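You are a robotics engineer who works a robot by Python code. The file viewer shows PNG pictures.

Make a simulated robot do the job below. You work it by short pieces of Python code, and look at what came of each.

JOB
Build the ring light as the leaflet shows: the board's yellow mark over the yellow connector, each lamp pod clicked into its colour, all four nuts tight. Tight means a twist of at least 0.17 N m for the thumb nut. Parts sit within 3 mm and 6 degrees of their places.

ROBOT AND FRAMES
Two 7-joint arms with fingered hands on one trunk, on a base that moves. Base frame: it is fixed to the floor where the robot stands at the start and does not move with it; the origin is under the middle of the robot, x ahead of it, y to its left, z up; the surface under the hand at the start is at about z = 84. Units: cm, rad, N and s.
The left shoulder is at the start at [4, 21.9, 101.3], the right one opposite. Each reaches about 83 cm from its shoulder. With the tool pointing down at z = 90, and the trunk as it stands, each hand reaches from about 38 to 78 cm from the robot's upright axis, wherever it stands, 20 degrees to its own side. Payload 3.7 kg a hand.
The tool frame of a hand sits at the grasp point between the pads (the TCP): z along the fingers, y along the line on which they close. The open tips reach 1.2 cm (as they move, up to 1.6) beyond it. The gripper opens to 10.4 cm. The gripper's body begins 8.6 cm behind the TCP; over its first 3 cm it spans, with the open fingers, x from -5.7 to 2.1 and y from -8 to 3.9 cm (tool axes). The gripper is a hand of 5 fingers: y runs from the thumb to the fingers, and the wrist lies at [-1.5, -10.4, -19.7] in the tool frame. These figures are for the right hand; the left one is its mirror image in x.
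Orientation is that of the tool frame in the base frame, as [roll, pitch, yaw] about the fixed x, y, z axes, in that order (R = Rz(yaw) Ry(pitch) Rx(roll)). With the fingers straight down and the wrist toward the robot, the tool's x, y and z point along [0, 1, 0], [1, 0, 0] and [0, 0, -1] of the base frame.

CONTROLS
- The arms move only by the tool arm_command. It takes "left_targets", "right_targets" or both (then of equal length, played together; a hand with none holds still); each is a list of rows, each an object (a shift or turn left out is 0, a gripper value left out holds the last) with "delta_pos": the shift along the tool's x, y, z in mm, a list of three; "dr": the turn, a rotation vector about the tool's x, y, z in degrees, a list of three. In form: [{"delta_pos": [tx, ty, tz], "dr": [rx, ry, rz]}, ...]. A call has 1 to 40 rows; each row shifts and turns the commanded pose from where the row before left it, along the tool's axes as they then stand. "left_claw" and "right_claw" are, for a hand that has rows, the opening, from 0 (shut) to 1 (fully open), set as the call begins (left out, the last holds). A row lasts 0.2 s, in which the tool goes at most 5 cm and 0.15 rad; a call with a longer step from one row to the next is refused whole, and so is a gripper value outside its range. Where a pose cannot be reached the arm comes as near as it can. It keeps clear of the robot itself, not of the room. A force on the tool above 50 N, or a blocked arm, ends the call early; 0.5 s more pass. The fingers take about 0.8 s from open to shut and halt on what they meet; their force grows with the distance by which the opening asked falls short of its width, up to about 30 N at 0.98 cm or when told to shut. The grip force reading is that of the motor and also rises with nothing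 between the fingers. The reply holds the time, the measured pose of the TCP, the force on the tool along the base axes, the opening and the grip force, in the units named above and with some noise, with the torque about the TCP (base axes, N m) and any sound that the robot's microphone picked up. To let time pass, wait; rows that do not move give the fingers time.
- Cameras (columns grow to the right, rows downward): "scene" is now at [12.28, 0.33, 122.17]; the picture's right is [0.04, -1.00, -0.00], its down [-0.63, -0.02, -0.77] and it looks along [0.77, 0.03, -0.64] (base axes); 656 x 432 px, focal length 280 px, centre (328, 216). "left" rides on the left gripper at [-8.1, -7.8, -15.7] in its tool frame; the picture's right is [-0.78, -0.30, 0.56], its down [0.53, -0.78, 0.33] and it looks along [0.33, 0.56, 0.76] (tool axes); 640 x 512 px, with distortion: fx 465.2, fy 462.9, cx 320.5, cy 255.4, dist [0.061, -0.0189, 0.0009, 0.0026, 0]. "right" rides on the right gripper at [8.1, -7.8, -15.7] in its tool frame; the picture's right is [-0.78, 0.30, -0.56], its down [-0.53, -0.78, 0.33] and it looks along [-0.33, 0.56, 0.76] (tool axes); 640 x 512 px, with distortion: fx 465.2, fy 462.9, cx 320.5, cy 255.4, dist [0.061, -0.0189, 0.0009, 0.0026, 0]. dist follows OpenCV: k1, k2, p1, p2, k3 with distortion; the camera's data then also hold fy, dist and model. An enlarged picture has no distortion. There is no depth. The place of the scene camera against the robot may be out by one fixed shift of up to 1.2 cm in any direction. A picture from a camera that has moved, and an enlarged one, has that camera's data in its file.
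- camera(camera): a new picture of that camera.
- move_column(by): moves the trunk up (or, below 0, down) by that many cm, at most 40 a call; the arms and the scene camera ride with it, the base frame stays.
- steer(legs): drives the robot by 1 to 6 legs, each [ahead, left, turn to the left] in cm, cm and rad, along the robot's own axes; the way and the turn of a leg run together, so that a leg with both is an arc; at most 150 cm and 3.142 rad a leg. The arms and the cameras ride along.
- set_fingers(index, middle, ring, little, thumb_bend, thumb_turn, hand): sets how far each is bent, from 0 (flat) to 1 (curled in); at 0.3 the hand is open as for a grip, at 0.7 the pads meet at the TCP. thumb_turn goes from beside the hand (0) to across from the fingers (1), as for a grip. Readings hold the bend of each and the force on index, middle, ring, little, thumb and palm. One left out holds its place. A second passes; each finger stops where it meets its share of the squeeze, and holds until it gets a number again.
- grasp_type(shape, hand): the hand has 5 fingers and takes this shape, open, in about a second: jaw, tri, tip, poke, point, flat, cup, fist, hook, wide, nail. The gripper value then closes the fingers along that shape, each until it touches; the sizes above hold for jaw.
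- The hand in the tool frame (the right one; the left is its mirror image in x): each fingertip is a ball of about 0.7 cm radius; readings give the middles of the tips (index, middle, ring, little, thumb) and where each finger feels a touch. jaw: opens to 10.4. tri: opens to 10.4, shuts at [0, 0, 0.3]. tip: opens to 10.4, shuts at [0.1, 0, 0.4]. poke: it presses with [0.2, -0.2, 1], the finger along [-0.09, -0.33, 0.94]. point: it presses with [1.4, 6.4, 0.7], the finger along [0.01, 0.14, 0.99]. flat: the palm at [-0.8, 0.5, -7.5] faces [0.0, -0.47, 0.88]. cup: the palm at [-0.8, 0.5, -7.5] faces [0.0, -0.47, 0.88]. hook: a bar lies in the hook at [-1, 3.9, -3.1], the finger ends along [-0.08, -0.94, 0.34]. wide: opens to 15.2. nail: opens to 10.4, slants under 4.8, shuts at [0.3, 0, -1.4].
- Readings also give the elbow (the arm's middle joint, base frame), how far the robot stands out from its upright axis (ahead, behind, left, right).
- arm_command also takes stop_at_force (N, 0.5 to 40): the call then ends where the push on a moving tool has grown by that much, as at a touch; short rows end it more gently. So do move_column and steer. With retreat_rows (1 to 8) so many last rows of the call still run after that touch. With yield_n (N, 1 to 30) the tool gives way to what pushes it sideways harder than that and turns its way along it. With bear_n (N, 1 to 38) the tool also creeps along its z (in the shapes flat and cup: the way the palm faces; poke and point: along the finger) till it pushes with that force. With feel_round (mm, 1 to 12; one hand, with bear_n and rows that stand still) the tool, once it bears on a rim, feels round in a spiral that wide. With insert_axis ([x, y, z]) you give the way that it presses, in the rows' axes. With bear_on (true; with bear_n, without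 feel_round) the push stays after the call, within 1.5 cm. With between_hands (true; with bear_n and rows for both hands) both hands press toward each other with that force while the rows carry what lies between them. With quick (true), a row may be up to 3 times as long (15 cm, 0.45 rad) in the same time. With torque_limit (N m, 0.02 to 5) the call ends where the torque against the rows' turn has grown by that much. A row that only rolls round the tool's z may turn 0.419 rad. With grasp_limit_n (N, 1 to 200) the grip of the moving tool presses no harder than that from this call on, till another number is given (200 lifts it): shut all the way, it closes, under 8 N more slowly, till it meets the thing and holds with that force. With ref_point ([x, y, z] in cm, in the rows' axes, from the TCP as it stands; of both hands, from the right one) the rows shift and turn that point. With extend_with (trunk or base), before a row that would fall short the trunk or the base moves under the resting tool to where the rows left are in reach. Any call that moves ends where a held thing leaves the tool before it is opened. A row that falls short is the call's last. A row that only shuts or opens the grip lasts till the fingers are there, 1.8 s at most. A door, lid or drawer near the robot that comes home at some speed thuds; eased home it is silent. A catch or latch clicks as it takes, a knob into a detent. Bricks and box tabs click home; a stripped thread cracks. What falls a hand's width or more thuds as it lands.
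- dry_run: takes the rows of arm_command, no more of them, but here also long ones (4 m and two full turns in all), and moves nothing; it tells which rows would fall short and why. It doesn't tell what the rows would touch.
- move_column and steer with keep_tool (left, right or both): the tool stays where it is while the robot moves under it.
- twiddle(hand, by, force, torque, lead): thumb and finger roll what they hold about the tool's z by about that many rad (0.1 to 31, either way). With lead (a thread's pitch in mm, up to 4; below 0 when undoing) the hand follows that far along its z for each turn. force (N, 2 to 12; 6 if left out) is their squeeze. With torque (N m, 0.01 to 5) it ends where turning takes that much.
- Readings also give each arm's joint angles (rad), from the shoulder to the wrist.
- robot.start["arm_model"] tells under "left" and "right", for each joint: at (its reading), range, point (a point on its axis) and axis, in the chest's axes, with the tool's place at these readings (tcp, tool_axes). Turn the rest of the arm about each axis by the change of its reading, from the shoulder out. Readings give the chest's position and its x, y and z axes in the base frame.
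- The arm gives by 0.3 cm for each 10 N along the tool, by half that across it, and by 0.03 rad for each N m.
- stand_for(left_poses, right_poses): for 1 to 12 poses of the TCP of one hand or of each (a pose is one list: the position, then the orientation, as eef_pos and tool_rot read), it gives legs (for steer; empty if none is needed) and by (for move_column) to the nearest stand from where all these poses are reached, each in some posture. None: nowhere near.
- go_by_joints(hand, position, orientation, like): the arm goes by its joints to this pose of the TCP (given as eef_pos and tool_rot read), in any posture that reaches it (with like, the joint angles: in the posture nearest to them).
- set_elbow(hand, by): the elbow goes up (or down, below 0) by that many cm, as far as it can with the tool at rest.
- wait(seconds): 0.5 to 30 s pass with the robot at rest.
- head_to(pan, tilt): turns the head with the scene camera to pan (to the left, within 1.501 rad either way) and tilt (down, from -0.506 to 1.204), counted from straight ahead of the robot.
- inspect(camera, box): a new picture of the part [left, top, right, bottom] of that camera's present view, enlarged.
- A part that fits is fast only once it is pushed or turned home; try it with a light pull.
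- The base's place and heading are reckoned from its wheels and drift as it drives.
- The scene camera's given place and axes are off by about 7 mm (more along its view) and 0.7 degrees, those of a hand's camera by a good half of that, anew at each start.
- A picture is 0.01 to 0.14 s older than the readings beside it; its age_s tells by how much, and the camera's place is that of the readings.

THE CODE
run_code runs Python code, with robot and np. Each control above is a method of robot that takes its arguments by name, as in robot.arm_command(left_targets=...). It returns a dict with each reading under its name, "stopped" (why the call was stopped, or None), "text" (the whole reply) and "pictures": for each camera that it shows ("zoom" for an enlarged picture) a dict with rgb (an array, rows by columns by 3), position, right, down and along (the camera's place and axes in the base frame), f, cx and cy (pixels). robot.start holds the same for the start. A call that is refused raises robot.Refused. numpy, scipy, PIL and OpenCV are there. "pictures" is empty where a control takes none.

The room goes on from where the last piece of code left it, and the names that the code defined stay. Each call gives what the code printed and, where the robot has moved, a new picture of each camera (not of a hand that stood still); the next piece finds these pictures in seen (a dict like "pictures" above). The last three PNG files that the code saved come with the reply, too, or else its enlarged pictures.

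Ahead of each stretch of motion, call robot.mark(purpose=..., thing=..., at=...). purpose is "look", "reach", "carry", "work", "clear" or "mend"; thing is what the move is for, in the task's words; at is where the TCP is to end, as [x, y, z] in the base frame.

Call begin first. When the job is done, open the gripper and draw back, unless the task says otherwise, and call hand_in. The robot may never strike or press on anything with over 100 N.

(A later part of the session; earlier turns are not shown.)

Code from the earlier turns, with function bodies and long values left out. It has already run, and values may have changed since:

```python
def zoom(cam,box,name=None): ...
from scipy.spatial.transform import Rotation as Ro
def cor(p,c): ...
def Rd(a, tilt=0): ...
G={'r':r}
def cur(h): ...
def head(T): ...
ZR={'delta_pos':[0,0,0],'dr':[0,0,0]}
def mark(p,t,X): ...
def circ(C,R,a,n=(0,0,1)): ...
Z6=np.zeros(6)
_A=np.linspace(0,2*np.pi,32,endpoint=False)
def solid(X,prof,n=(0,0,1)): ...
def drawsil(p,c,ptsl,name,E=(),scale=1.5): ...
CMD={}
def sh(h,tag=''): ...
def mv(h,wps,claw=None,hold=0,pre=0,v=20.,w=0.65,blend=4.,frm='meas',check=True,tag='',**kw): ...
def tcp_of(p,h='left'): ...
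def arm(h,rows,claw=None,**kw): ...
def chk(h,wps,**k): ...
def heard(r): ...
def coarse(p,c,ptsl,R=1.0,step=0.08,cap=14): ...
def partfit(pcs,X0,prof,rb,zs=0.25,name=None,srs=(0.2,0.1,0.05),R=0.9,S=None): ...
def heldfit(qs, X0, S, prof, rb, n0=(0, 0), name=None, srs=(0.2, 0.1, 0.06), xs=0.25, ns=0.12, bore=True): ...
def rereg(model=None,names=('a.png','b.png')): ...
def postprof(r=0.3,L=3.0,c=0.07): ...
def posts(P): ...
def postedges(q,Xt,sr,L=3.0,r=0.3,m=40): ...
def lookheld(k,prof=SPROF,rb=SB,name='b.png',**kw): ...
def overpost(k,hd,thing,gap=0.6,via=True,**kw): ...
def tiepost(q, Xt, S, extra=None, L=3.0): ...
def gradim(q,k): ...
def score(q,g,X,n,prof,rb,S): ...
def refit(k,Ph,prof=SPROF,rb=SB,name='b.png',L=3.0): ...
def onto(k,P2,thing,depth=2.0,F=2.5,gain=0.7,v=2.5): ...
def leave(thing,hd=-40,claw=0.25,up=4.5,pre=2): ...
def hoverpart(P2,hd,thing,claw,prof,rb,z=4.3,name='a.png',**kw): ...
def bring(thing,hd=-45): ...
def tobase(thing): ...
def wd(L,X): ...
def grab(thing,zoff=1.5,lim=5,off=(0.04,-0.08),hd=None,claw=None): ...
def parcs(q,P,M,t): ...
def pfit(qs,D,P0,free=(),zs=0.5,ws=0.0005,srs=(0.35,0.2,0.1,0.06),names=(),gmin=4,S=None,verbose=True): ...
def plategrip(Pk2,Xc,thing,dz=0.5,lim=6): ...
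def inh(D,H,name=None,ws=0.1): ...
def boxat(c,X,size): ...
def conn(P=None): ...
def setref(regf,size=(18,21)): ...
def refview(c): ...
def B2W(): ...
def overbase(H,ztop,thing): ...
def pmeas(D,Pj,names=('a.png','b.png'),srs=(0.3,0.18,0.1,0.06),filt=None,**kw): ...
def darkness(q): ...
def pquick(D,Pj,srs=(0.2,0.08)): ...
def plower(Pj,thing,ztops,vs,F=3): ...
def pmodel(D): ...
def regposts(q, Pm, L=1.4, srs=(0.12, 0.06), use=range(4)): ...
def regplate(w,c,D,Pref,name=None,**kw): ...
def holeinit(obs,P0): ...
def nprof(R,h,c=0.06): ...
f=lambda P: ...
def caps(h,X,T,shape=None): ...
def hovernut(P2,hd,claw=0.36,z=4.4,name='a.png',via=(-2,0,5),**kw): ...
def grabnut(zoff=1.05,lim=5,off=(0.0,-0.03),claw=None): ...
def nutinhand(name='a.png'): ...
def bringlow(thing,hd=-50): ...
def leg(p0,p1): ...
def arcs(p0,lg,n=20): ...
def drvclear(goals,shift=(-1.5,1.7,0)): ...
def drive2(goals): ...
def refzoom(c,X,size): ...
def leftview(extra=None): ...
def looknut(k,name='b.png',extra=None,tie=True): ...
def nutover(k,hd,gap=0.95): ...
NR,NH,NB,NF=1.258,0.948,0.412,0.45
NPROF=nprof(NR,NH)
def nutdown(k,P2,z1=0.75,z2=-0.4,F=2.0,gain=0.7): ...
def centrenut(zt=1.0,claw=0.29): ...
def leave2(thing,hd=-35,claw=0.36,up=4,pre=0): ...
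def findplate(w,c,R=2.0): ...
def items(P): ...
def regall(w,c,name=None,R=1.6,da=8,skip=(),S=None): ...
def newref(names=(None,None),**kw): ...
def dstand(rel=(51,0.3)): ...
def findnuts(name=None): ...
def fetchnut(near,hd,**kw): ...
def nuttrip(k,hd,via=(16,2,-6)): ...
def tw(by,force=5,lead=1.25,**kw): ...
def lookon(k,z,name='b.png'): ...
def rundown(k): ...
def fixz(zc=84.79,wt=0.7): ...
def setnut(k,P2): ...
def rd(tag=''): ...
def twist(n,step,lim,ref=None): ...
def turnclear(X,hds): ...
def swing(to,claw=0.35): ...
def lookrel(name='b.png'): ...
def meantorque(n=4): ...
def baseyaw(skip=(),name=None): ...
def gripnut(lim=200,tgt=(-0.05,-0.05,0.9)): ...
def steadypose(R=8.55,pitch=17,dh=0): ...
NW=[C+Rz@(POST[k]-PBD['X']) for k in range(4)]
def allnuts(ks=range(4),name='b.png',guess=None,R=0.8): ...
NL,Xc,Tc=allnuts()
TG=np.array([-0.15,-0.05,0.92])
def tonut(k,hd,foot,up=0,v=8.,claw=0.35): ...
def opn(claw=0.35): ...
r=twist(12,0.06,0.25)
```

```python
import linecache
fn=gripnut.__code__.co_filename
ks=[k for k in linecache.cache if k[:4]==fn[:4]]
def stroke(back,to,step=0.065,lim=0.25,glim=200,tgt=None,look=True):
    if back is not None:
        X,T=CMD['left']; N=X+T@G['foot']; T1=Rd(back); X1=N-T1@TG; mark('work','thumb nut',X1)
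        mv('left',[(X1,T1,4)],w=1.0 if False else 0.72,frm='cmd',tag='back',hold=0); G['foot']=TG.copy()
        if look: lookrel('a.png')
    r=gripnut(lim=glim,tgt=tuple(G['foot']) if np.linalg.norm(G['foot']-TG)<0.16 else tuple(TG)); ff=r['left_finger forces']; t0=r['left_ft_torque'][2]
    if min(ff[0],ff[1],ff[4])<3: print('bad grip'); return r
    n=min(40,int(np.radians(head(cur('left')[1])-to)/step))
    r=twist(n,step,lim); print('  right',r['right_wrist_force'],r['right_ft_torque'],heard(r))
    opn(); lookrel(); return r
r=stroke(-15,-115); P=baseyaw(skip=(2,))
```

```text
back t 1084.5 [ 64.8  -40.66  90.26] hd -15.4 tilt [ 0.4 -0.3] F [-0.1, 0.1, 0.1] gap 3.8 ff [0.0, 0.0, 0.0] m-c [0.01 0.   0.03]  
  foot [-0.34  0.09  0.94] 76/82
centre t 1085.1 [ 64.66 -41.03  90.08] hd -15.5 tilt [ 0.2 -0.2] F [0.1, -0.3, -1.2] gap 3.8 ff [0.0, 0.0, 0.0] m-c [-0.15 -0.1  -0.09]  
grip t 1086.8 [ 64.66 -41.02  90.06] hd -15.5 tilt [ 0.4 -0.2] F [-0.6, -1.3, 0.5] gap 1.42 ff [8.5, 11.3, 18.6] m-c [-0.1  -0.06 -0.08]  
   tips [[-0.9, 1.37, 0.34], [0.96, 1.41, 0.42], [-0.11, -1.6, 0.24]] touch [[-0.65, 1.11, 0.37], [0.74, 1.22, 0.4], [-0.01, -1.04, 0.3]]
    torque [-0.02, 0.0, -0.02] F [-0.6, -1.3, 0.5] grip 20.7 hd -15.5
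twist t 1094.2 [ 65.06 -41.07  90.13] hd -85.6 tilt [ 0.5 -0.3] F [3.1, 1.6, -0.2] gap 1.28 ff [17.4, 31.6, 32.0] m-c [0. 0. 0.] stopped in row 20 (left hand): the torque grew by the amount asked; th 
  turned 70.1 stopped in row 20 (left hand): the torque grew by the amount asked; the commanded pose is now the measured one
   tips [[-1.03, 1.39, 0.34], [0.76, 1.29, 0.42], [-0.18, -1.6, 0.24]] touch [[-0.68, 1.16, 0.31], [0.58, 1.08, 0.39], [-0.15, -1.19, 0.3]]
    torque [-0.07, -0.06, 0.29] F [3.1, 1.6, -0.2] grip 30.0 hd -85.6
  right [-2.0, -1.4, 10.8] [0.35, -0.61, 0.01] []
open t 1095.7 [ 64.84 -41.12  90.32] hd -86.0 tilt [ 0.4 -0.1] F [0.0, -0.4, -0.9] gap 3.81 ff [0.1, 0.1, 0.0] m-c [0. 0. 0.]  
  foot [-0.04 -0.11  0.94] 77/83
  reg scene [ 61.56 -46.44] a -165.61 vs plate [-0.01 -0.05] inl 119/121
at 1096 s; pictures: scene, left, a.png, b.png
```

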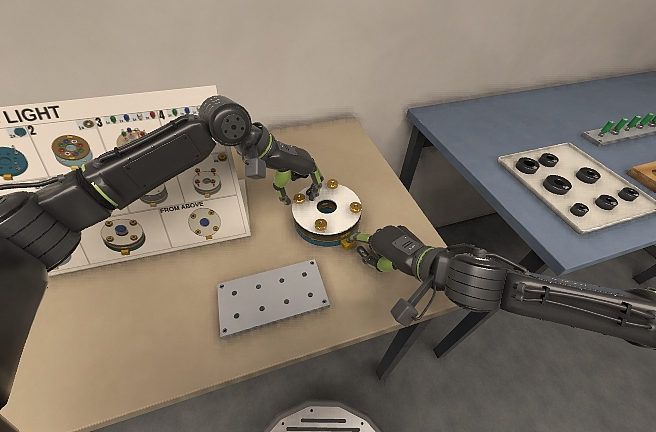

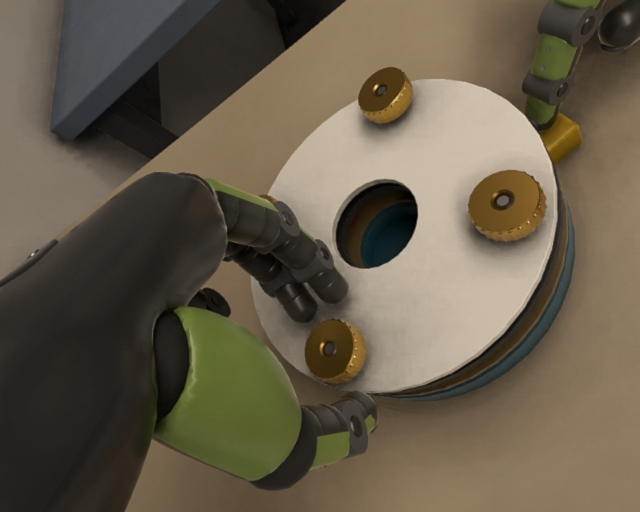

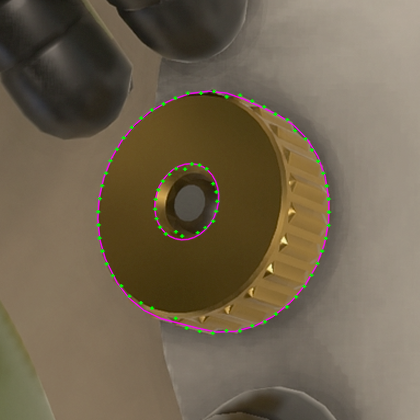

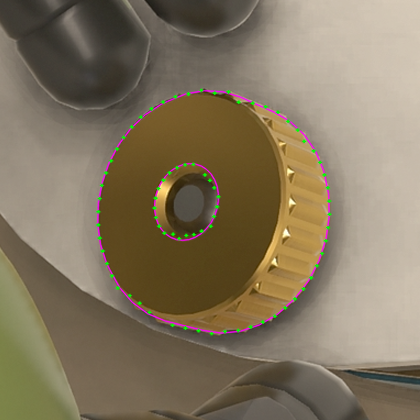

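```python
r=gripnut(lim=200,tgt=tuple(G['foot'])); ff=r['left_finger forces']
if min(ff[0],ff[1],ff[4])>3:
    r=twist(12,0.04,0.2); print('  right',r['right_wrist_force'],r['right_ft_torque'],heard(r))
opn(); lookrel(); P=baseyaw(skip=(2,))
```

```text
grip t 1097.6 [ 64.78 -41.08  90.25] hd -86.2 tilt [ 0.4 -0.1] F [-4.0, -0.3, 0.3] gap 1.46 ff [14.5, 16.6, 26.1] m-c [-0.06  0.04 -0.07]  
   tips [[-0.82, 1.33, 0.41], [0.84, 1.52, 0.41], [-0.09, -1.6, 0.28]] touch [[-0.55, 1.05, 0.36], [0.74, 1.16, 0.36], [0.06, -1.07, 0.3]]
    torque [-0.03, -0.01, -0.04] F [-4.0, -0.3, 0.3] grip 30.5 hd -86.2
twist t 1099.3 [ 64.74 -40.91  90.23] hd -95.7 tilt [ 0.7 -0.2] F [-4.3, 1.8, 0.0] gap 1.31 ff [11.9, 13.9, 27.1] m-c [0. 0. 0.] stopped in row 6 (left hand): the torque grew by the amount asked; the 
  turned 9.6 stopped in row 6 (left hand): the torque grew by the amount asked; the commanded pose is now the measured one
   tips [[-0.94, 1.24, 0.43], [1.27, 1.33, 0.4], [-0.28, -1.55, 0.23]] touch [[-0.54, 1.04, 0.44], [1.01, 0.99, 0.36], [-0.18, -1.07, 0.24]]
    torque [-0.03, -0.05, 0.11] F [-4.3, 1.8, 0.0] grip 30.6 hd -95.7
  right [-0.5, 0.2, 10.0] [0.27, -0.55, 0.03] []
open t 1101.4 [ 64.94 -41.08  90.24] hd -95.8 tilt [ 0.7 -0.2] F [-0.3, 0.6, -0.6] gap 3.81 ff [0.0, 0.1, 0.1] m-c [0. 0. 0.]  
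  foot [-0.02 -0.12  0.94] 77/82
  reg scene [ 61.56 -46.45] a -165.60 vs plate [-0.   -0.05] inl 115/121
at 1101 s; pictures: scene, left, b.png
```

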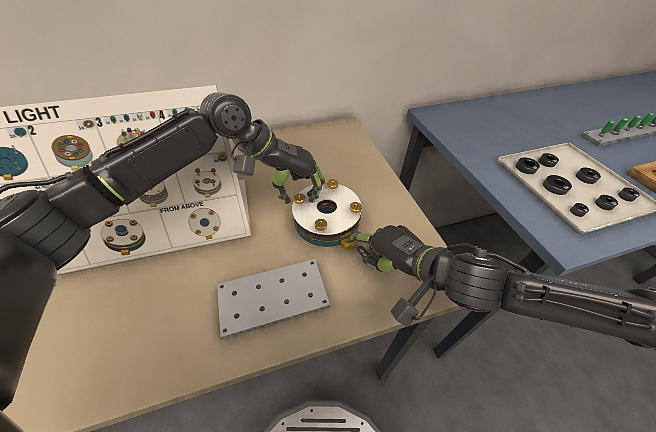

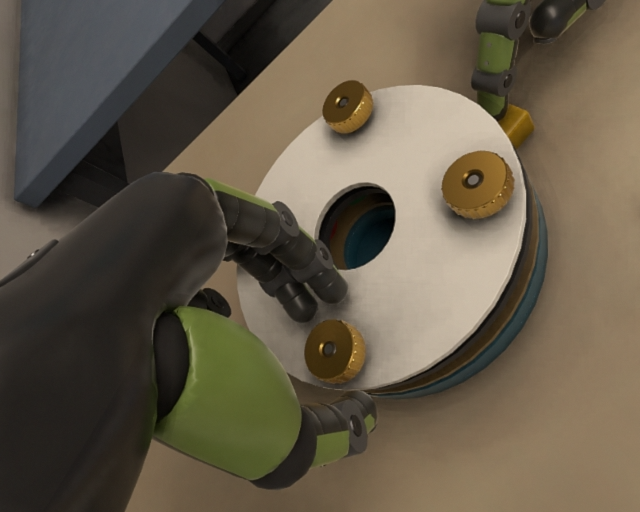

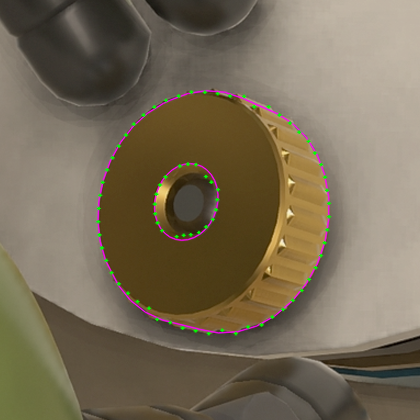

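```python
TIGHT={2:0.29}
def nextnut(k0,k1,hd,claw=0.35,dang=0.):
    X,T=CMD['left']; N0=X+T@G['foot']; N1=N0+Ro.from_euler('z',dang,degrees=True).as_matrix()@(NW[k1]-NW[k0]); N1[2]=N0[2]
    T1=Rd(hd); X1=N1-T1@TG; mark('reach','thumb nut',X1)
    wps=[(X+[0,0,2.8],T,8,1.0),(X1+[0,0,2.8],T1,14,1.0),(X1,T1,4)]
    print(chk('left',wps)); r=mv('left',wps,claw=claw,frm='cmd',tag='to nut %d'%k1,hold=1,w=0.72); G['foot']=TG.copy(); return r
print(CMD['left'][0],G['foot'])
nextnut(2,1,-10,dang=-0.8); lookrel()
```

```text
[ 64.94 -41.08  90.24] [-0.02  -0.12   0.939]
[10.7  3.5  2.1 11.6]
to nut 1 t 1105.4 [ 67.19 -49.5   90.19] hd -10.1 tilt [ 0.2 -0.1] F [0.8, 0.3, -0.4] gap 3.81 ff [0.1, 0.0, 0.0] m-c [ 0.01 -0.12 -0.02]  
  foot [-0.35 -0.23  0.96] 79/82
at 1105 s; pictures: scene, right, left, b.png
```

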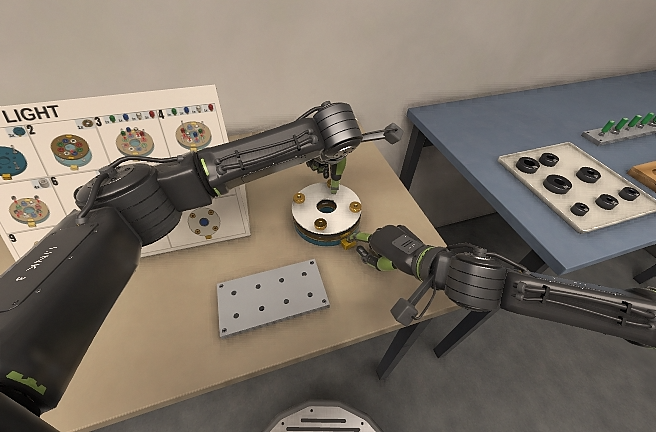

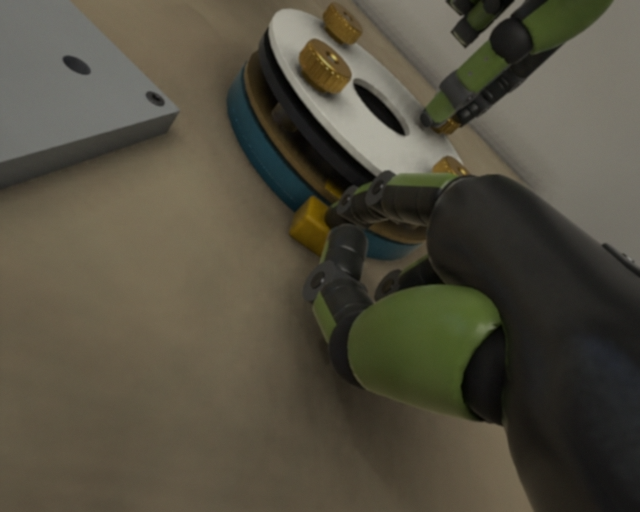

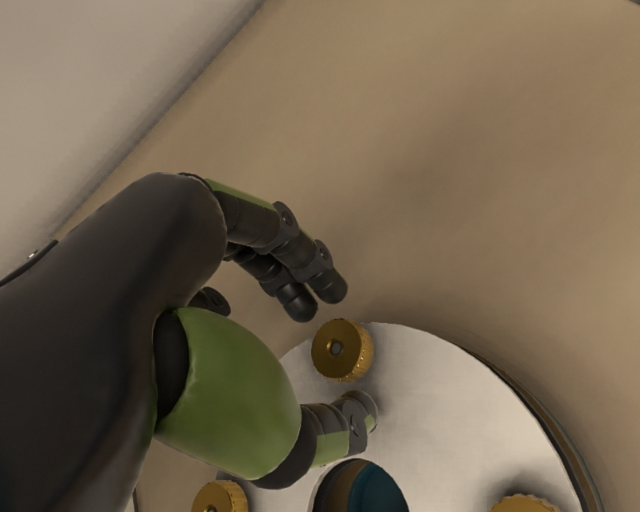

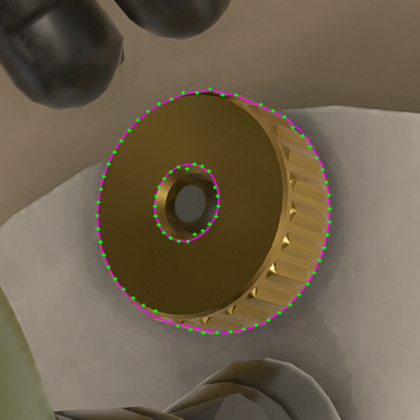

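```python
TG=np.array([-0.08,-0.04,0.92])
r=stroke(None,-115); P=baseyaw(skip=(1,))
```

```text
centre t 1106.3 [ 67.04 -49.64  90.31] hd -10.1 tilt [ 0.2 -0.1] F [0.0, 0.4, 0.3] gap 3.81 ff [0.0, 0.0, 0.1] m-c [ 0.06 -0.02  0.1 ]  
grip t 1107.8 [ 66.99 -49.68  90.27] hd -10.1 tilt [ 0.2 -0.1] F [0.6, 0.5, 0.7] gap 1.78 ff [8.0, 10.4, 16.4] m-c [ 0.01 -0.04  0.04]  
   tips [[-0.8, 1.54, 0.43], [0.89, 1.55, 0.4], [-0.09, -1.61, 0.28]] touch [[-0.61, 1.11, 0.4], [0.74, 1.09, 0.42], [-0.01, -1.23, 0.24]]
    torque [0.01, 0.0, -0.02] F [0.6, 0.5, 0.7] grip 20.8 hd -10.1
twist t 1115.4 [ 67.03 -49.64  90.11] hd -98.8 tilt [-0.  -0.3] F [-3.3, 3.5, 0.2] gap 1.46 ff [15.1, 20.7, 30.8] m-c [0. 0. 0.] stopped in row 25 (left hand): the torque grew by the amount asked; th 
  turned 88.7 stopped in row 25 (left hand): the torque grew by the amount asked; the commanded pose is now the measured one
   tips [[-0.67, 1.41, 0.33], [1.14, 1.28, 0.33], [-0.13, -1.55, 0.12]] touch [[-0.55, 1.09, 0.33], [0.78, 1.01, 0.29], [-0.01, -1.2, 0.22]]
    torque [0.01, 0.02, 0.22] F [-3.3, 3.5, 0.2] grip 30.0 hd -98.8
  right [-1.0, 0.6, 12.1] [0.29, -0.61, 0.05] []
open t 1117.3 [ 67.18 -49.6   90.21] hd -98.8 tilt [-0.1 -0.1] F [-1.4, 0.7, 0.9] gap 3.9 ff [0.0, 0.0, 0.0] m-c [0. 0. 0.]  
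  foot [-0.15 -0.1   0.92] 77/81
  reg scene [ 61.57 -46.46] a -165.68 vs plate [ 0.   -0.06] inl 116/119
at 1117 s; pictures: scene, left, b.png
```

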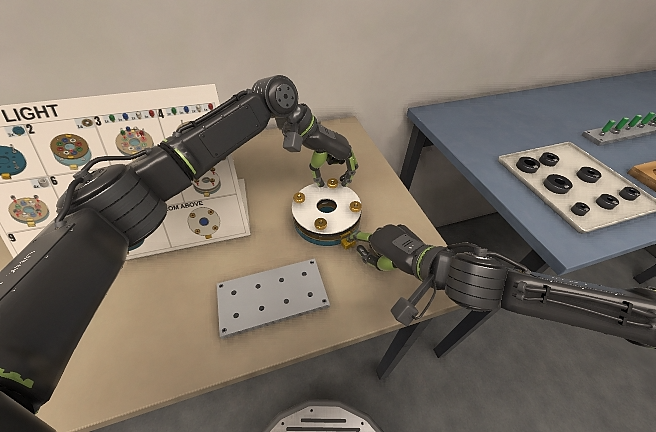

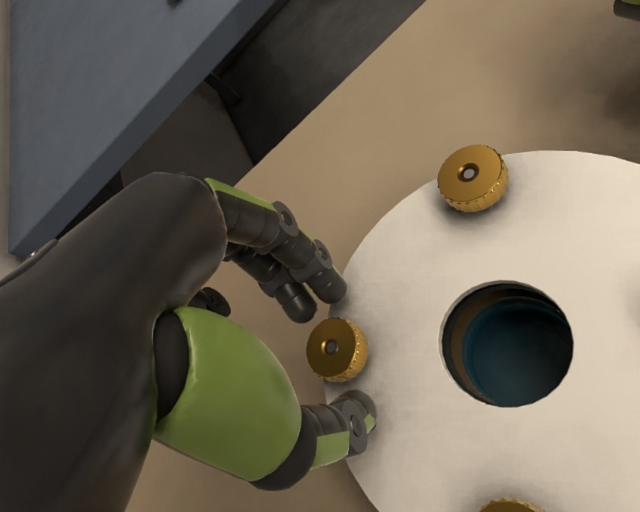

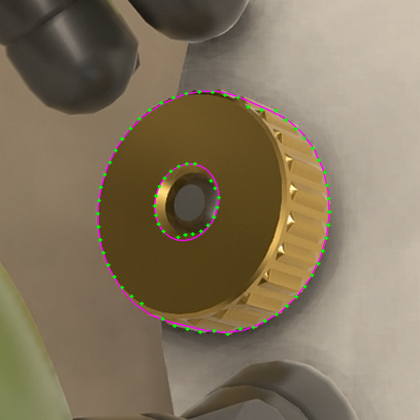

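```python
TIGHT[1]=0.24
XR,TR=cur('right')
def handpts(h,X,T,shape):
    s=1 if h=='right' else -1
    if shape=='point':
        L=[([1.4,6.4,0.7],[1.3,5.0,-9],1.1),([-1,3,-5],[-4.5,3,-5],2.0),([-1,3,-9],[-4.5,3,-9],2.3),([0,-3,-5],[0,-3.5,-11],2.3),([0,0,-3],[0,-3,-5],1.3),([-1.5,1,-11],[-1.5,-10.4,-19.7],4.3),([8.1,-7.8,-15.7],[3,-9,-18],2.8)]
        S=np.concatenate([np.c_[X+(np.linspace(a,b,8)*[s,1,1])@T.T,np.full(8,r)] for a,b,r in L]); return S
    S=caps(h,X,T)
    L=[([-1.5,1,-11],[-1.5,-10.4,-19.7],4.3),([8.1,-7.8,-15.7],[3,-9,-18],2.8),([-2.8,4,-3],[-4.5,4,-8],1.6)]
    return np.r_[S,np.concatenate([np.c_[X+(np.linspace(a,b,8)*[s,1,1])@T.T,np.full(8,r)] for a,b,r in L])]
SR=handpts('right',XR,TR,'point')
def hh(X,T):
    SL=handpts('left',X,T,'tri'); D=np.linalg.norm(SL[:,None,:3]-SR[None,:,:3],axis=2)-SL[:,3:]-SR[None,:,3]; return D.min()
for k in (0,3):
    X=np.r_[NW[k][:2],90.2]
    print(k,[(a,round(hh(X,Rd(a)),1)) for a in range(10,-171,-15)])
    print(turnclear(X,[-100,-120,-135,-150,-165]))
```

```text
0 [(10, np.float64(1.9)), (-5, np.float64(2.0)), (-20, np.float64(1.8)), (-35, np.float64(2.0)), (-50, np.float64(2.7)), (-65, np.float64(3.4)), (-80, np.float64(3.9)), (-95, np.float64(4.2)), (-110, np.float64(3.4)), (-125, np.float64(2.9)), (-140, np.float64(2.6)), (-155, np.float64(2.4)), (-170, np.float64(1.9))]
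[(-100, 0.66, [10.1, 8.9, 13.8, 18.4]), (-120, 0.57, [10.6, 7.4, 13.8, 14.9]), (-135, 0.47, [11.6, 7.2, 14.3, 12.5]), (-150, 0.34, [13.5, 8.4, 15.1, 10.5]), (-165, 0.07, [18.5, 11.7, 16.2, 9.3])]
3 [(10, np.float64(3.4)), (-5, np.float64(4.4)), (-20, np.float64(5.1)), (-35, np.float64(4.8)), (-50, np.float64(4.2)), (-65, np.float64(3.5)), (-80, np.float64(3.0)), (-95, np.float64(2.5)), (-110, np.float64(2.3)), (-125, np.float64(2.3)), (-140, np.float64(2.0)), (-155, np.float64(1.2)), (-170, np.float64(1.1))]
[(-100, 0.81, [10.3, 9.6, 8.4, 18.0]), (-120, 0.72, [10.1, 7.0, 7.7, 15.0]), (-135, 0.59, [10.2, 5.9, 7.6, 12.5]), (-150, 0.46, [10.6, 5.5, 8.0, 10.0]), (-165, 0.34, [11.4, 6.1, 8.8, 7.7])]
at 1117 s; pictures: none, as the robot has not moved
```

```python
nextnut(1,0,-30,dang=-0.9); lookrel(); print(G['r']['right_wrist_force'])
```

```text
[10.7  3.  10.2 11.4]
to nut 0 t 1121.1 [ 58.37 -51.61  90.37] hd -30.5 tilt [ 0. -0.] F [0.0, 0.3, 0.2] gap 3.92 ff [0.1, 0.0, 0.0] m-c [-0.17 -0.03  0.11]  
  foot [-0.27  0.01  0.86] 78/83
[-0.2, 0.0, 11.5]
at 1121 s; pictures: scene, right, left, b.png
```

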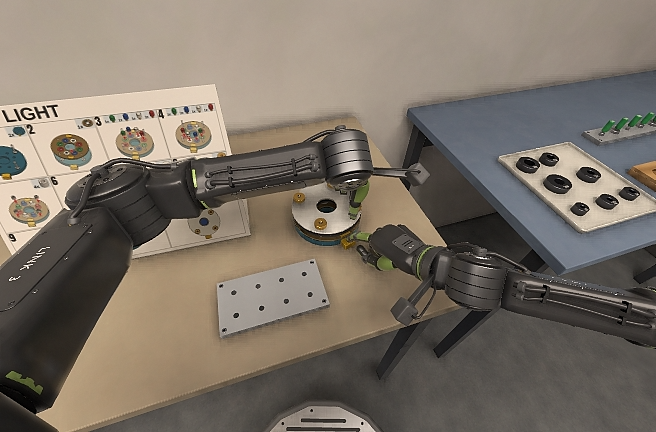

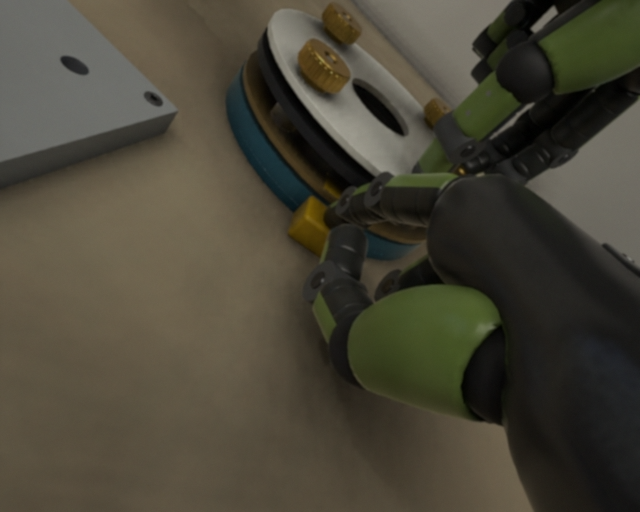

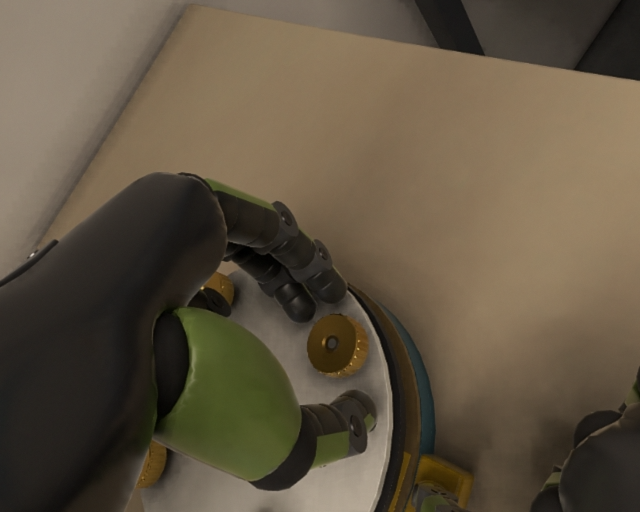

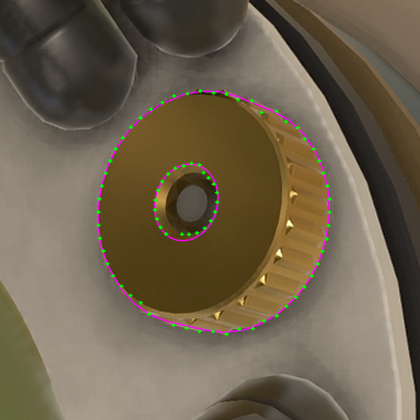

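```python
r=stroke(None,-138,lim=0.26); P=baseyaw(skip=(0,))
```

```text
centre t 1121.6 [ 58.35 -51.76  90.29] hd -30.6 tilt [-0.1 -0.3] F [0.0, 0.4, 0.2] gap 3.92 ff [0.1, 0.0, 0.0] m-c [-0.09  0.01 -0.02]  
grip t 1123.7 [ 58.37 -51.72  90.28] hd -30.5 tilt [-0.1  0. ] F [0.7, -0.9, -0.3] gap 1.67 ff [9.7, 10.4, 17.7] m-c [-0.05  0.03 -0.02]  
   tips [[-1.01, 1.42, 0.43], [0.82, 1.54, 0.25], [-0.07, -1.48, 0.23]] touch [[-0.72, 1.13, 0.43], [0.61, 1.19, 0.34], [-0.03, -0.95, 0.22]]
    torque [0.03, 0.0, -0.01] F [0.7, -0.9, -0.3] grip 20.7 hd -30.5
twist t 1129.8 [ 58.32 -51.55  90.32] hd -134.5 tilt [0.2 0. ] F [-1.8, 9.9, 0.9] gap 1.53 ff [10.8, 14.2, 29.6] m-c [0. 0. 0.]  
  turned 104.0 None
   tips [[-0.92, 1.23, 0.24], [0.97, 1.56, 0.38], [-0.11, -1.58, 0.21]] touch [[-0.58, 0.85, 0.35], [0.85, 1.16, 0.28], [-0.04, -1.11, 0.18]]
    torque [-0.03, 0.01, 0.04] F [-1.8, 9.9, 0.9] grip 29.5 hd -134.5
  right [0.4, -0.4, 10.3] [0.27, -0.52, -0.01] []
open t 1131.7 [ 58.4  -51.73  90.19] hd -134.5 tilt [ 0.3 -0.1] F [-0.8, -1.0, 0.2] gap 3.58 ff [0.0, 0.0, 0.0] m-c [0. 0. 0.]  
  foot [-0.03 -0.2   0.93] 76/85
  reg scene [ 61.57 -46.5 ] a -165.72 vs plate [-0.02 -0.06] inl 108/111
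at 1132 s; pictures: scene, left, b.png
```

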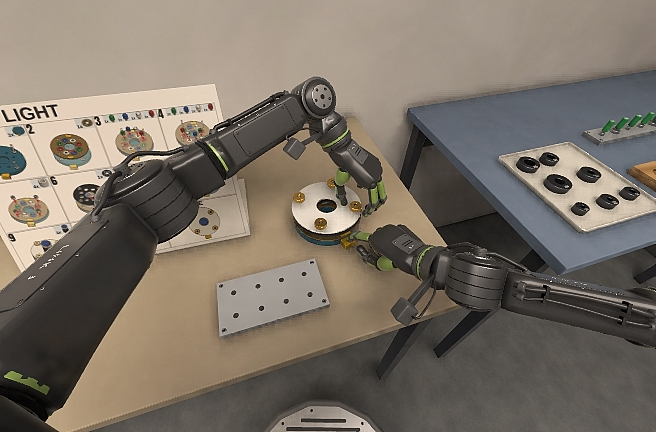

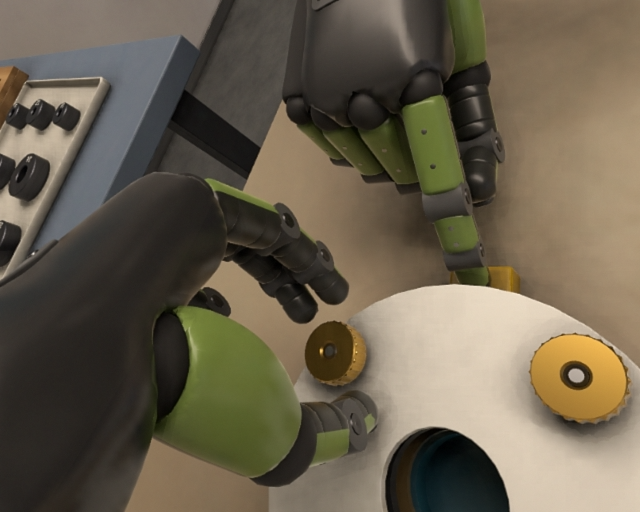

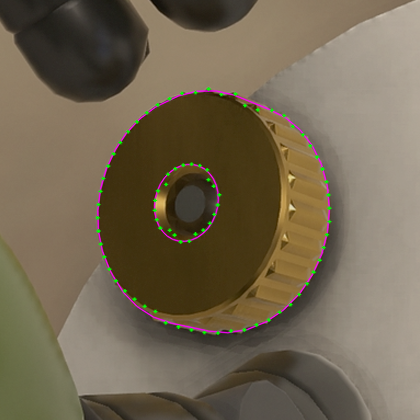

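```python
EB=np.array([0.13,0.15,0.])
def stroke(back,to,step=0.07,lim=0.26,glim=200):
    if back is not None:
        X,T=CMD['left']; N=X+T@(G['foot']+EB); T1=Rd(back); X1=N-T1@(TG+EB); mark('work','thumb nut',X1)
        mv('left',[(X1,T1,4)],w=0.72,frm='cmd',tag='back',hold=0); G['foot']=TG.copy(); lookrel('a.png')
    r=gripnut(lim=glim,tgt=tuple(G['foot']) if np.linalg.norm(G['foot']-TG)<0.16 else tuple(TG)); ff=r['left_finger forces']
    if min(ff[0],ff[1],ff[4])<3: print('bad grip'); return r
    n=min(40,int(np.radians(head(cur('left')[1])-to)/step)); f=G['foot']+EB
    r=twist(n,step,lim,ref=[float(f[0]),float(f[1]),0.]); print('  right',r['right_wrist_force'],r['right_ft_torque'],heard(r))
    opn(); lookrel(); return r
r=stroke(-25,-138); P=baseyaw(skip=(0,))
```

```text
back t 1135.3 [ 58.39 -51.88  90.17] hd -25.0 tilt [-0.3 -0. ] F [-0.1, 0.2, 0.7] gap 3.58 ff [0.0, 0.0, 0.0] m-c [-0.   -0.08 -0.01]  
  foot [-0.05  0.    0.9 ] 74/81
grip t 1137.0 [ 58.28 -51.8   90.18] hd -25.2 tilt [-0.2  0. ] F [-0.6, -2.8, 0.0] gap 1.43 ff [17.0, 13.4, 28.2] m-c [-0.11  0.   -0.  ]  
   tips [[-0.73, 1.5, 0.4], [1.12, 1.48, 0.32], [0.0, -1.51, 0.18]] touch [[-0.49, 1.14, 0.42], [0.98, 1.11, 0.31], [0.06, -1.04, 0.24]]
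    torque [-0.06, -0.06, -0.08] F [-0.6, -2.8, 0.0] grip 30.3 hd -25.2
twist t 1145.5 [ 58.22 -51.14  90.08] hd -137.4 tilt [-0.6  0.6] F [-11.6, 12.4, -0.8] gap 1.2 ff [1.4, 20.2, 25.7] m-c [0. 0. 0.]  
  turned 112.2 None
   tips [[-0.8, 0.41, 0.08], [0.62, 1.61, 0.37], [-0.34, -0.9, 0.08]] touch [[-0.3, 0.25, 0.14], [0.7, 1.27, 0.36], [0.12, -0.59, 0.1]]
    torque [-0.1, 0.09, -0.06] F [-11.6, 12.4, -0.8] grip 30.0 hd -137.4
  right [2.1, -3.1, 11.6] [0.39, -0.63, -0.22] []
open t 1148.8 [ 57.83 -51.46  90.1 ] hd -137.3 tilt [-0.6  0.3] F [0.9, -0.3, 1.4] gap 3.68 ff [0.0, 0.0, 0.0] m-c [0. 0. 0.]  
  foot [0.2  0.21 0.94] 28/39
  reg scene [ 61.75 -46.63] a -164.76 vs plate [-0.01 -0.06] inl 107/109
at 1149 s; pictures: scene, right, left, a.png, b.png
```

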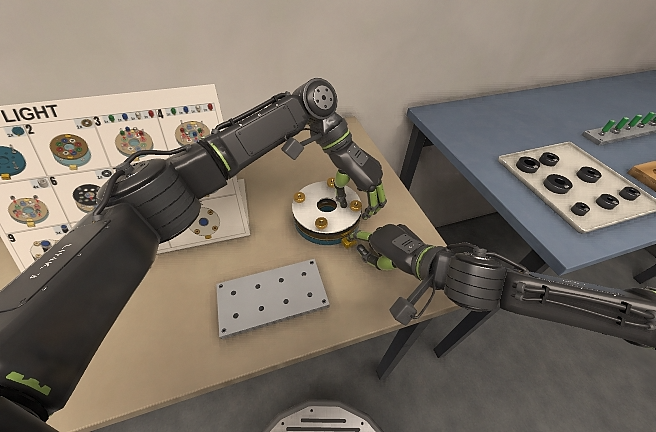

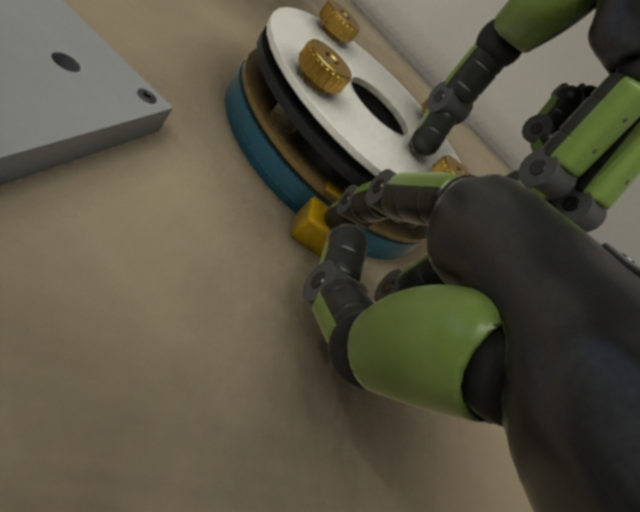

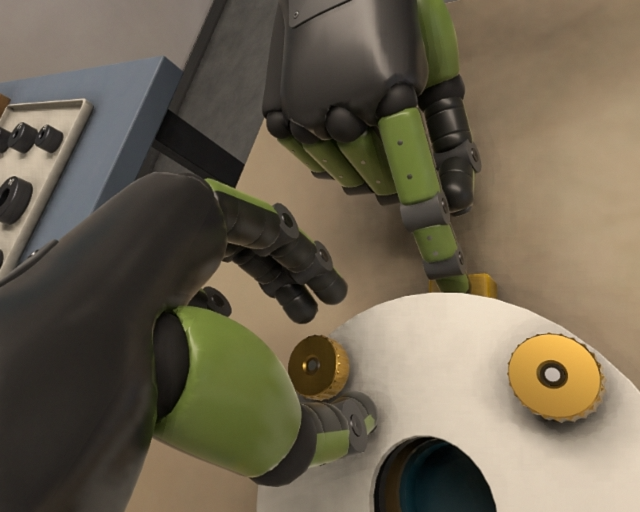

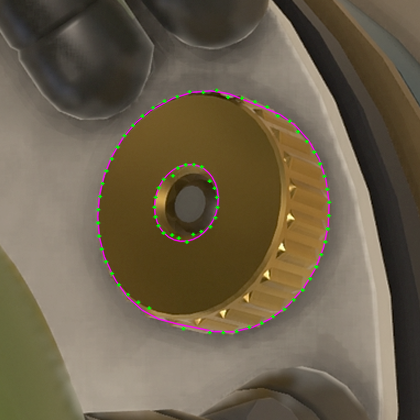

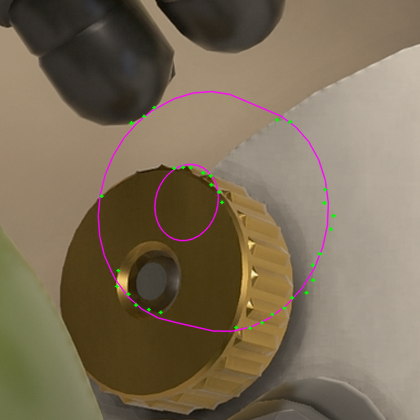

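```python
G['foot']=np.array([0.85,-0.3,0.9]); lookrel(); print(CMD['left'][0]); print(cur('left')[0]+cur('left')[1]@(G['foot']+EB))
```

```text
foot [ 0.86 -0.43  0.8 ] 67/71
[ 57.83 -51.46  90.1 ]
[ 58.699 -51.997  89.284]
at 1149 s; pictures: b.png
```

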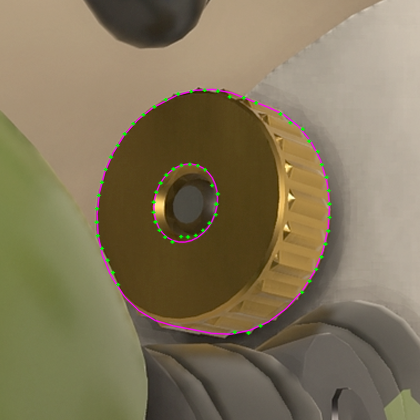

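```python
TG=np.array([-0.17,-0.06,0.92])
r=stroke(-70,-125,step=0.06,lim=0.27); P=baseyaw(skip=(0,))
```

```text
back t 1151.4 [ 59.46 -52.19  90.4 ] hd -69.8 tilt [ 0.3 -0.5] F [-0.4, 0.0, 0.1] gap 3.68 ff [0.1, 0.0, 0.0] m-c [ 0.53 -0.2   0.14]  
  foot [-0.27 -0.24  0.85] 25/47
centre t 1152.0 [ 59.23 -52.12  90.5 ] hd -69.9 tilt [ 0.4 -0.4] F [-0.7, 0.0, 0.4] gap 3.68 ff [0.0, 0.1, 0.0] m-c [ 0.32 -0.19  0.12]  
grip t 1153.5 [ 59.33 -52.09  90.51] hd -69.9 tilt [ 0.4 -0.4] F [0.7, 1.2, 0.1] gap 1.56 ff [5.2, 3.4, 9.4] m-c [ 0.29 -0.11  0.09]  
   tips [[-0.92, 1.35, 0.35], [0.92, 0.82, 0.34], [-0.04, -1.87, 0.23]] touch [[-0.81, 0.91, 0.42], [0.49, 0.48, 0.34], [-0.09, -1.38, 0.36]]
    torque [-0.04, 0.0, -0.05] F [0.7, 1.2, 0.1] grip 21.3 hd -69.9
twist t 1157.0 [ 59.42 -52.41  91.04] hd -115.3 tilt [ 0.1 -1.2] F [0.4, 0.2, -1.0] gap 0.16 ff [0.1, 0.0, 0.0] m-c [0. 0. 0.] stopped in row 14 (left hand): the held thing left the tool; the comma 
  turned 45.4 stopped in row 14 (left hand): the held thing left the tool; the commanded pose is now the measured one
   tips [[-0.94, -0.06, -0.03], [1.0, -1.17, -0.49], [-0.19, 1.3, -0.92]] touch None
    torque [-0.03, 0.02, -0.01] F [0.4, 0.2, -1.0] grip 29.7 hd -115.3
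  right [1.4, -2.1, 13.1] [0.39, -0.65, -0.12] []
open t 1158.8 [ 59.25 -52.73  91.09] hd -115.5 tilt [ 0.2 -1.2] F [0.4, 0.0, 0.1] gap 3.7 ff [0.1, 0.0, 0.1] m-c [0. 0. 0.]  
  foot [-0.77 -0.54  0.81] 32/41
  reg scene [ 61.74 -46.61] a -164.97 vs plate [-0.01 -0.06] inl 110/110
at 1159 s; pictures: scene, right, left, a.png, b.png
```

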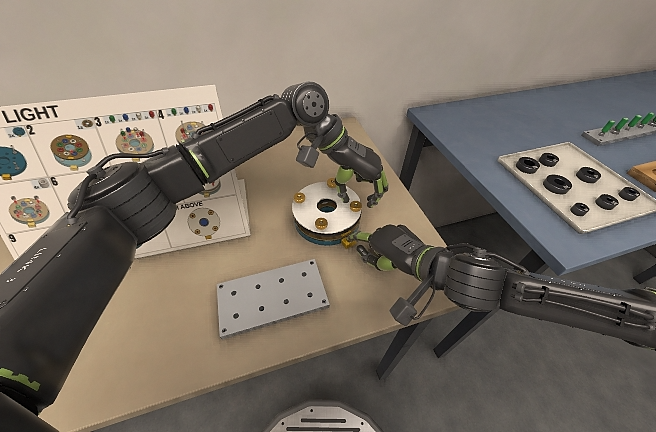

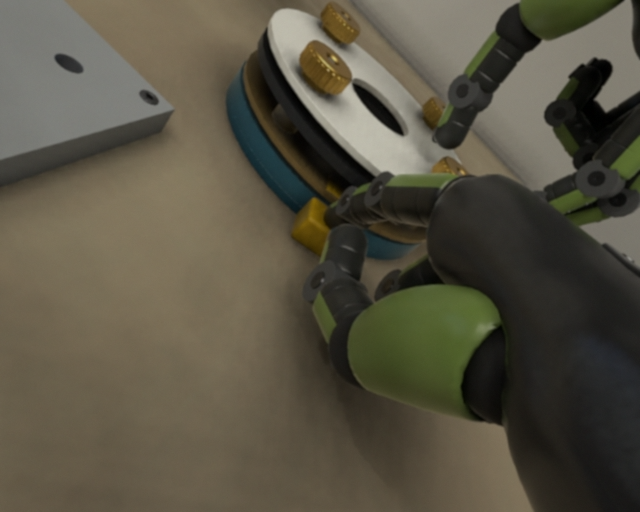

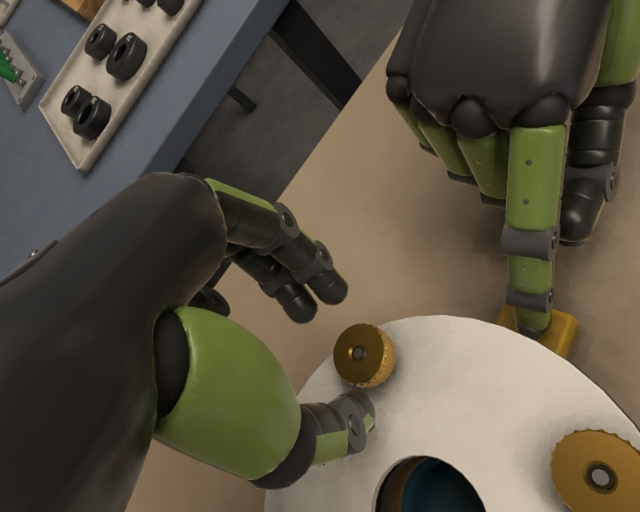

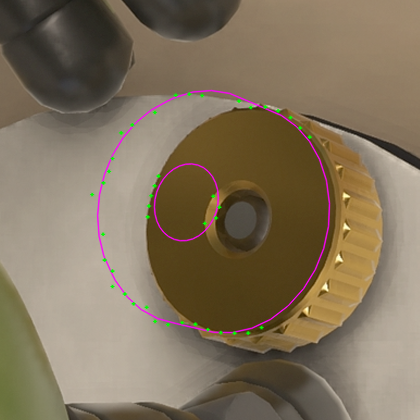

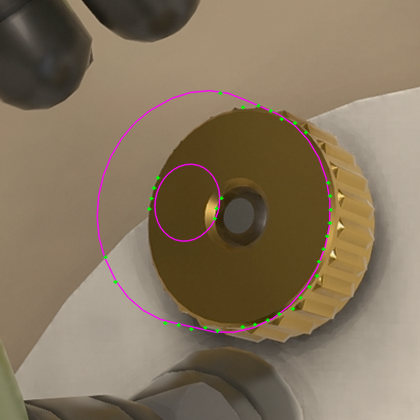

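```python
def lookrel(name='b.png',R=0.6):
    p=zoom('left',[250,270,430,440]); Xc,Tc=tcp_of(p); q=cor(p,'left'); best=None; S=caps('left',Xc,Tc)
    for R_,dz in ((R,0),(1.4,0),(1.4,-0.5),(1.4,-1.0),(1.4,0.4)):
        X0=Xc+Tc@G['foot']+[0,0,dz]; X0=X0+coarse(q,Z6,[solid(X0,NPROF),circ(X0+[0,0,NH],NB,_A)],R=R_,step=0.06,cap=10)
        Ph=heldfit([q],X0,S,NPROF,NB,srs=(0.15,0.07),xs=0.3,ns=0.02); n=int(Ph['inl'].split('/')[0])
        if best is None or n>best[0]: best=(n,Ph)
        if n>=66: break
    Ph=heldfit([q],best[1]['X'],S,NPROF,NB,name=name,srs=(0.07,),xs=0.3,ns=0.02)
    G['foot']=Tc.T@(Ph['X']-Xc); print('  foot',np.round(G['foot'],2),Ph['inl'],'world',np.round(Ph['X']+Tc@EB,2),'tcp',np.round(Xc,2)); assert int(Ph['inl'].split('/')[0])>=58,'bad fit'
G['foot']=np.array([-1.0,-0.8,1.6]); lookrel(); print(G['r']['text'][:1800])
```

```text
foot [-0.83 -0.56  1.77] 71/78 world [ 58.72 -51.93  89.36] tcp [ 59.17 -52.57  91.14]
time: 1158.8
left_eef_pos: [59.25, -52.73, 91.09]
left_tool_rot: [3.125, -0.012, -0.444]
left_wrist_force: [0.4, 0.0, 0.1]
left_mean force: [0.0, 0.01, 0.74]
left_ft_torque: [0.01, -0.03, -0.01]
left_finger_gap: 3.7
left_grip_force: 0.0
left_shape: tri
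left_bend: [0.56, 0.56, 0.95, 0.96, 0.56, 1.0]
left_finger forces: [0.1, 0.0, 0.0, 0.0, 0.1, 0.0]
left_fingertips: [[-0.96, 2.44, 0.39], [0.91, 2.47, 0.43], [2.47, -0.66, -5.58], [3.63, -0.79, -6.24], [-0.01, -2.6, 0.22]]
left_joint angles: [1.34, 0.176, -1.253, 1.14, 1.705, -1.234, -0.81]
left_elbow: [53.95, -16.26, 106.9]
right_eef_pos: [48.07, -51.45, 83.96]
right_tool_rot: [2.81, 0.0, 1.833]
right_wrist_force: [0.2, -2.3, 13.1]
right_mean force: [1.32, -1.37, 12.38]
right_still pressing with: 11
right_ft_torque: [0.4, -0.66, -0.16]
right_finger_gap: 0.0
right_grip_force: 0.2
right_shape: point
right_bend: [0.29, 1.0, 1.0, 1.0, 0.99, 0.87]
right_finger forces: [12.8, 0.0, 0.1, 0.0, 0.0, 0.0]
right_fingertips: [[1.41, 6.27, -0.02], [-0.97, -0.66, -5.69], [-2.51, -1.04, -6.3], [-3.72, -1.05, -6.71], [1.8, 3.09, -2.7]]
right_touch: [[1.37, 6.13, 0.41], -, -, -, -]
right_joint angles: [0.911, 0.997, -1.412, 2.297, 0.253, -0.822, 1.023]
right_elbow: [14.37, -79.85, 102.01]
left joints allow a turn about the tool's z of: [0.698, -2.967]
trunk travel left (down, up): [-37.3, 9.8]
robot x, y, heading: [12.51, -28.23, -0.346]
stands out: [59.8, 36.1, 33.1, 54.2]
chest position: [12.53, -28.44, 113.58]
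chest axes: [[0.9395, -0.3425, -0.0012], [0.3425, 0.9395, 0.0013], [0.0007, -0.0016, 1.0]]
head pan, tilt: [0.0, 0.848]
at 1159 s; pictures: b.png
```

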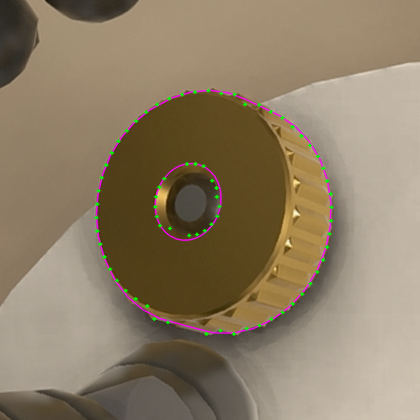

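```python
TG=np.array([-0.13,-0.05,0.92])
def backto(back):
    X,T=CMD['left']; N=X+T@(G['foot']+EB); T1=Rd(back); X1=N-T1@(TG+EB); mark('work','thumb nut',X1)
    mv('left',[(X1,T1,4)],w=0.72,frm='cmd',tag='back',hold=1); G['foot']=TG.copy(); lookrel('a.png')
CMD['left']=(np.array([59.23,-52.64,91.1]),CMD['left'][1])
backto(-55)
```

```text
back t 1161.4 [ 58.73 -51.82  90.23] hd -55.0 tilt [0.2 0.2] F [-0.2, 0.7, 0.0] gap 3.7 ff [0.1, 0.0, 0.0] m-c [ 0.01  0.07 -0.01]  
  foot [-0.12 -0.01  0.94] 76/82 world [ 58.77 -51.86  89.41] tcp [ 58.68 -51.75  90.35]
at 1161 s; pictures: scene, left, a.png
```

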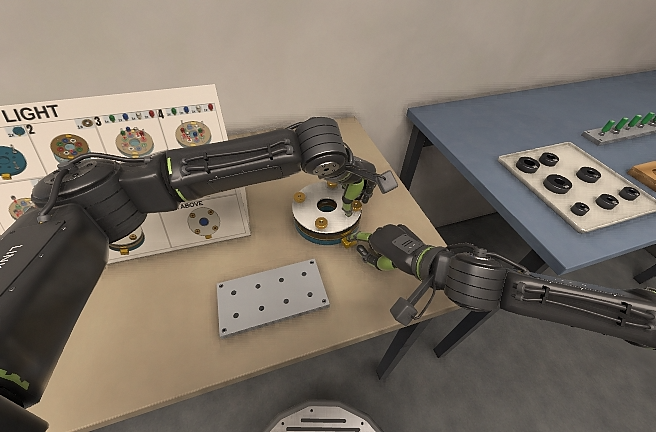

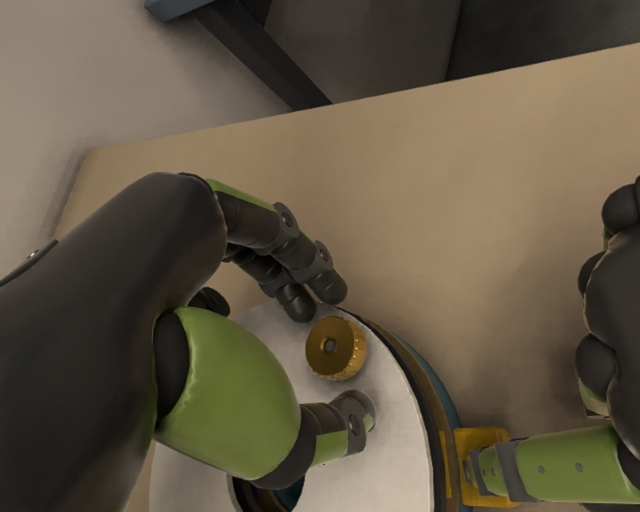

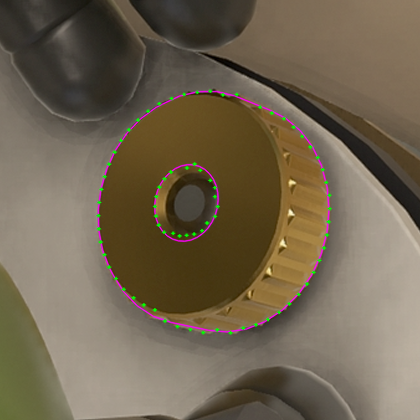

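```python
r=stroke(None,-118,step=0.06,lim=0.26); P=baseyaw(skip=(0,))
```

```text
grip t 1162.9 [ 58.71 -51.84  90.21] hd -55.0 tilt [0.2 0.2] F [-0.5, -1.5, -0.7] gap 1.72 ff [11.0, 10.3, 19.1] m-c [-0.01  0.04 -0.02]  
   tips [[-0.96, 1.45, 0.34], [1.06, 1.43, 0.34], [-0.1, -1.57, 0.18]] touch [[-0.67, 1.06, 0.44], [0.75, 1.01, 0.46], [-0.03, -1.17, 0.19]]
    torque [-0.07, 0.01, 0.0] F [-0.5, -1.5, -0.7] grip 21.3 hd -55.0
twist t 1166.3 [ 58.83 -51.77  90.15] hd -92.3 tilt [-0.3 -0.1] F [-0.2, 2.2, -0.8] gap 1.5 ff [13.2, 24.9, 29.8] m-c [0. 0. 0.] stopped in row 12 (left hand): the torque grew by the amount asked; th 
  turned 37.3 stopped in row 12 (left hand): the torque grew by the amount asked; the commanded pose is now the measured one
   tips [[-0.97, 1.34, 0.39], [1.07, 1.18, 0.33], [-0.36, -1.33, 0.22]] touch [[-0.69, 1.06, 0.28], [0.98, 1.0, 0.26], [-0.31, -1.0, 0.28]]
    torque [-0.01, -0.01, 0.29] F [-0.2, 2.2, -0.8] grip 29.7 hd -92.3
  right [1.7, -2.2, 11.4] [0.35, -0.58, -0.11] []
open t 1167.8 [ 58.84 -51.78  90.19] hd -92.5 tilt [-0.2  0. ] F [-0.2, -0.5, -0.1] gap 3.73 ff [0.0, 0.1, 0.0] m-c [0. 0. 0.]  
  foot [-0.17 -0.01  0.89] 75/81 world [ 58.91 -51.91  89.43] tcp [ 58.96 -51.77  90.33]
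  reg scene [ 61.72 -46.61] a -165.08 vs plate [-0.01 -0.06] inl 87/90
at 1168 s; pictures: scene, left, b.png
```

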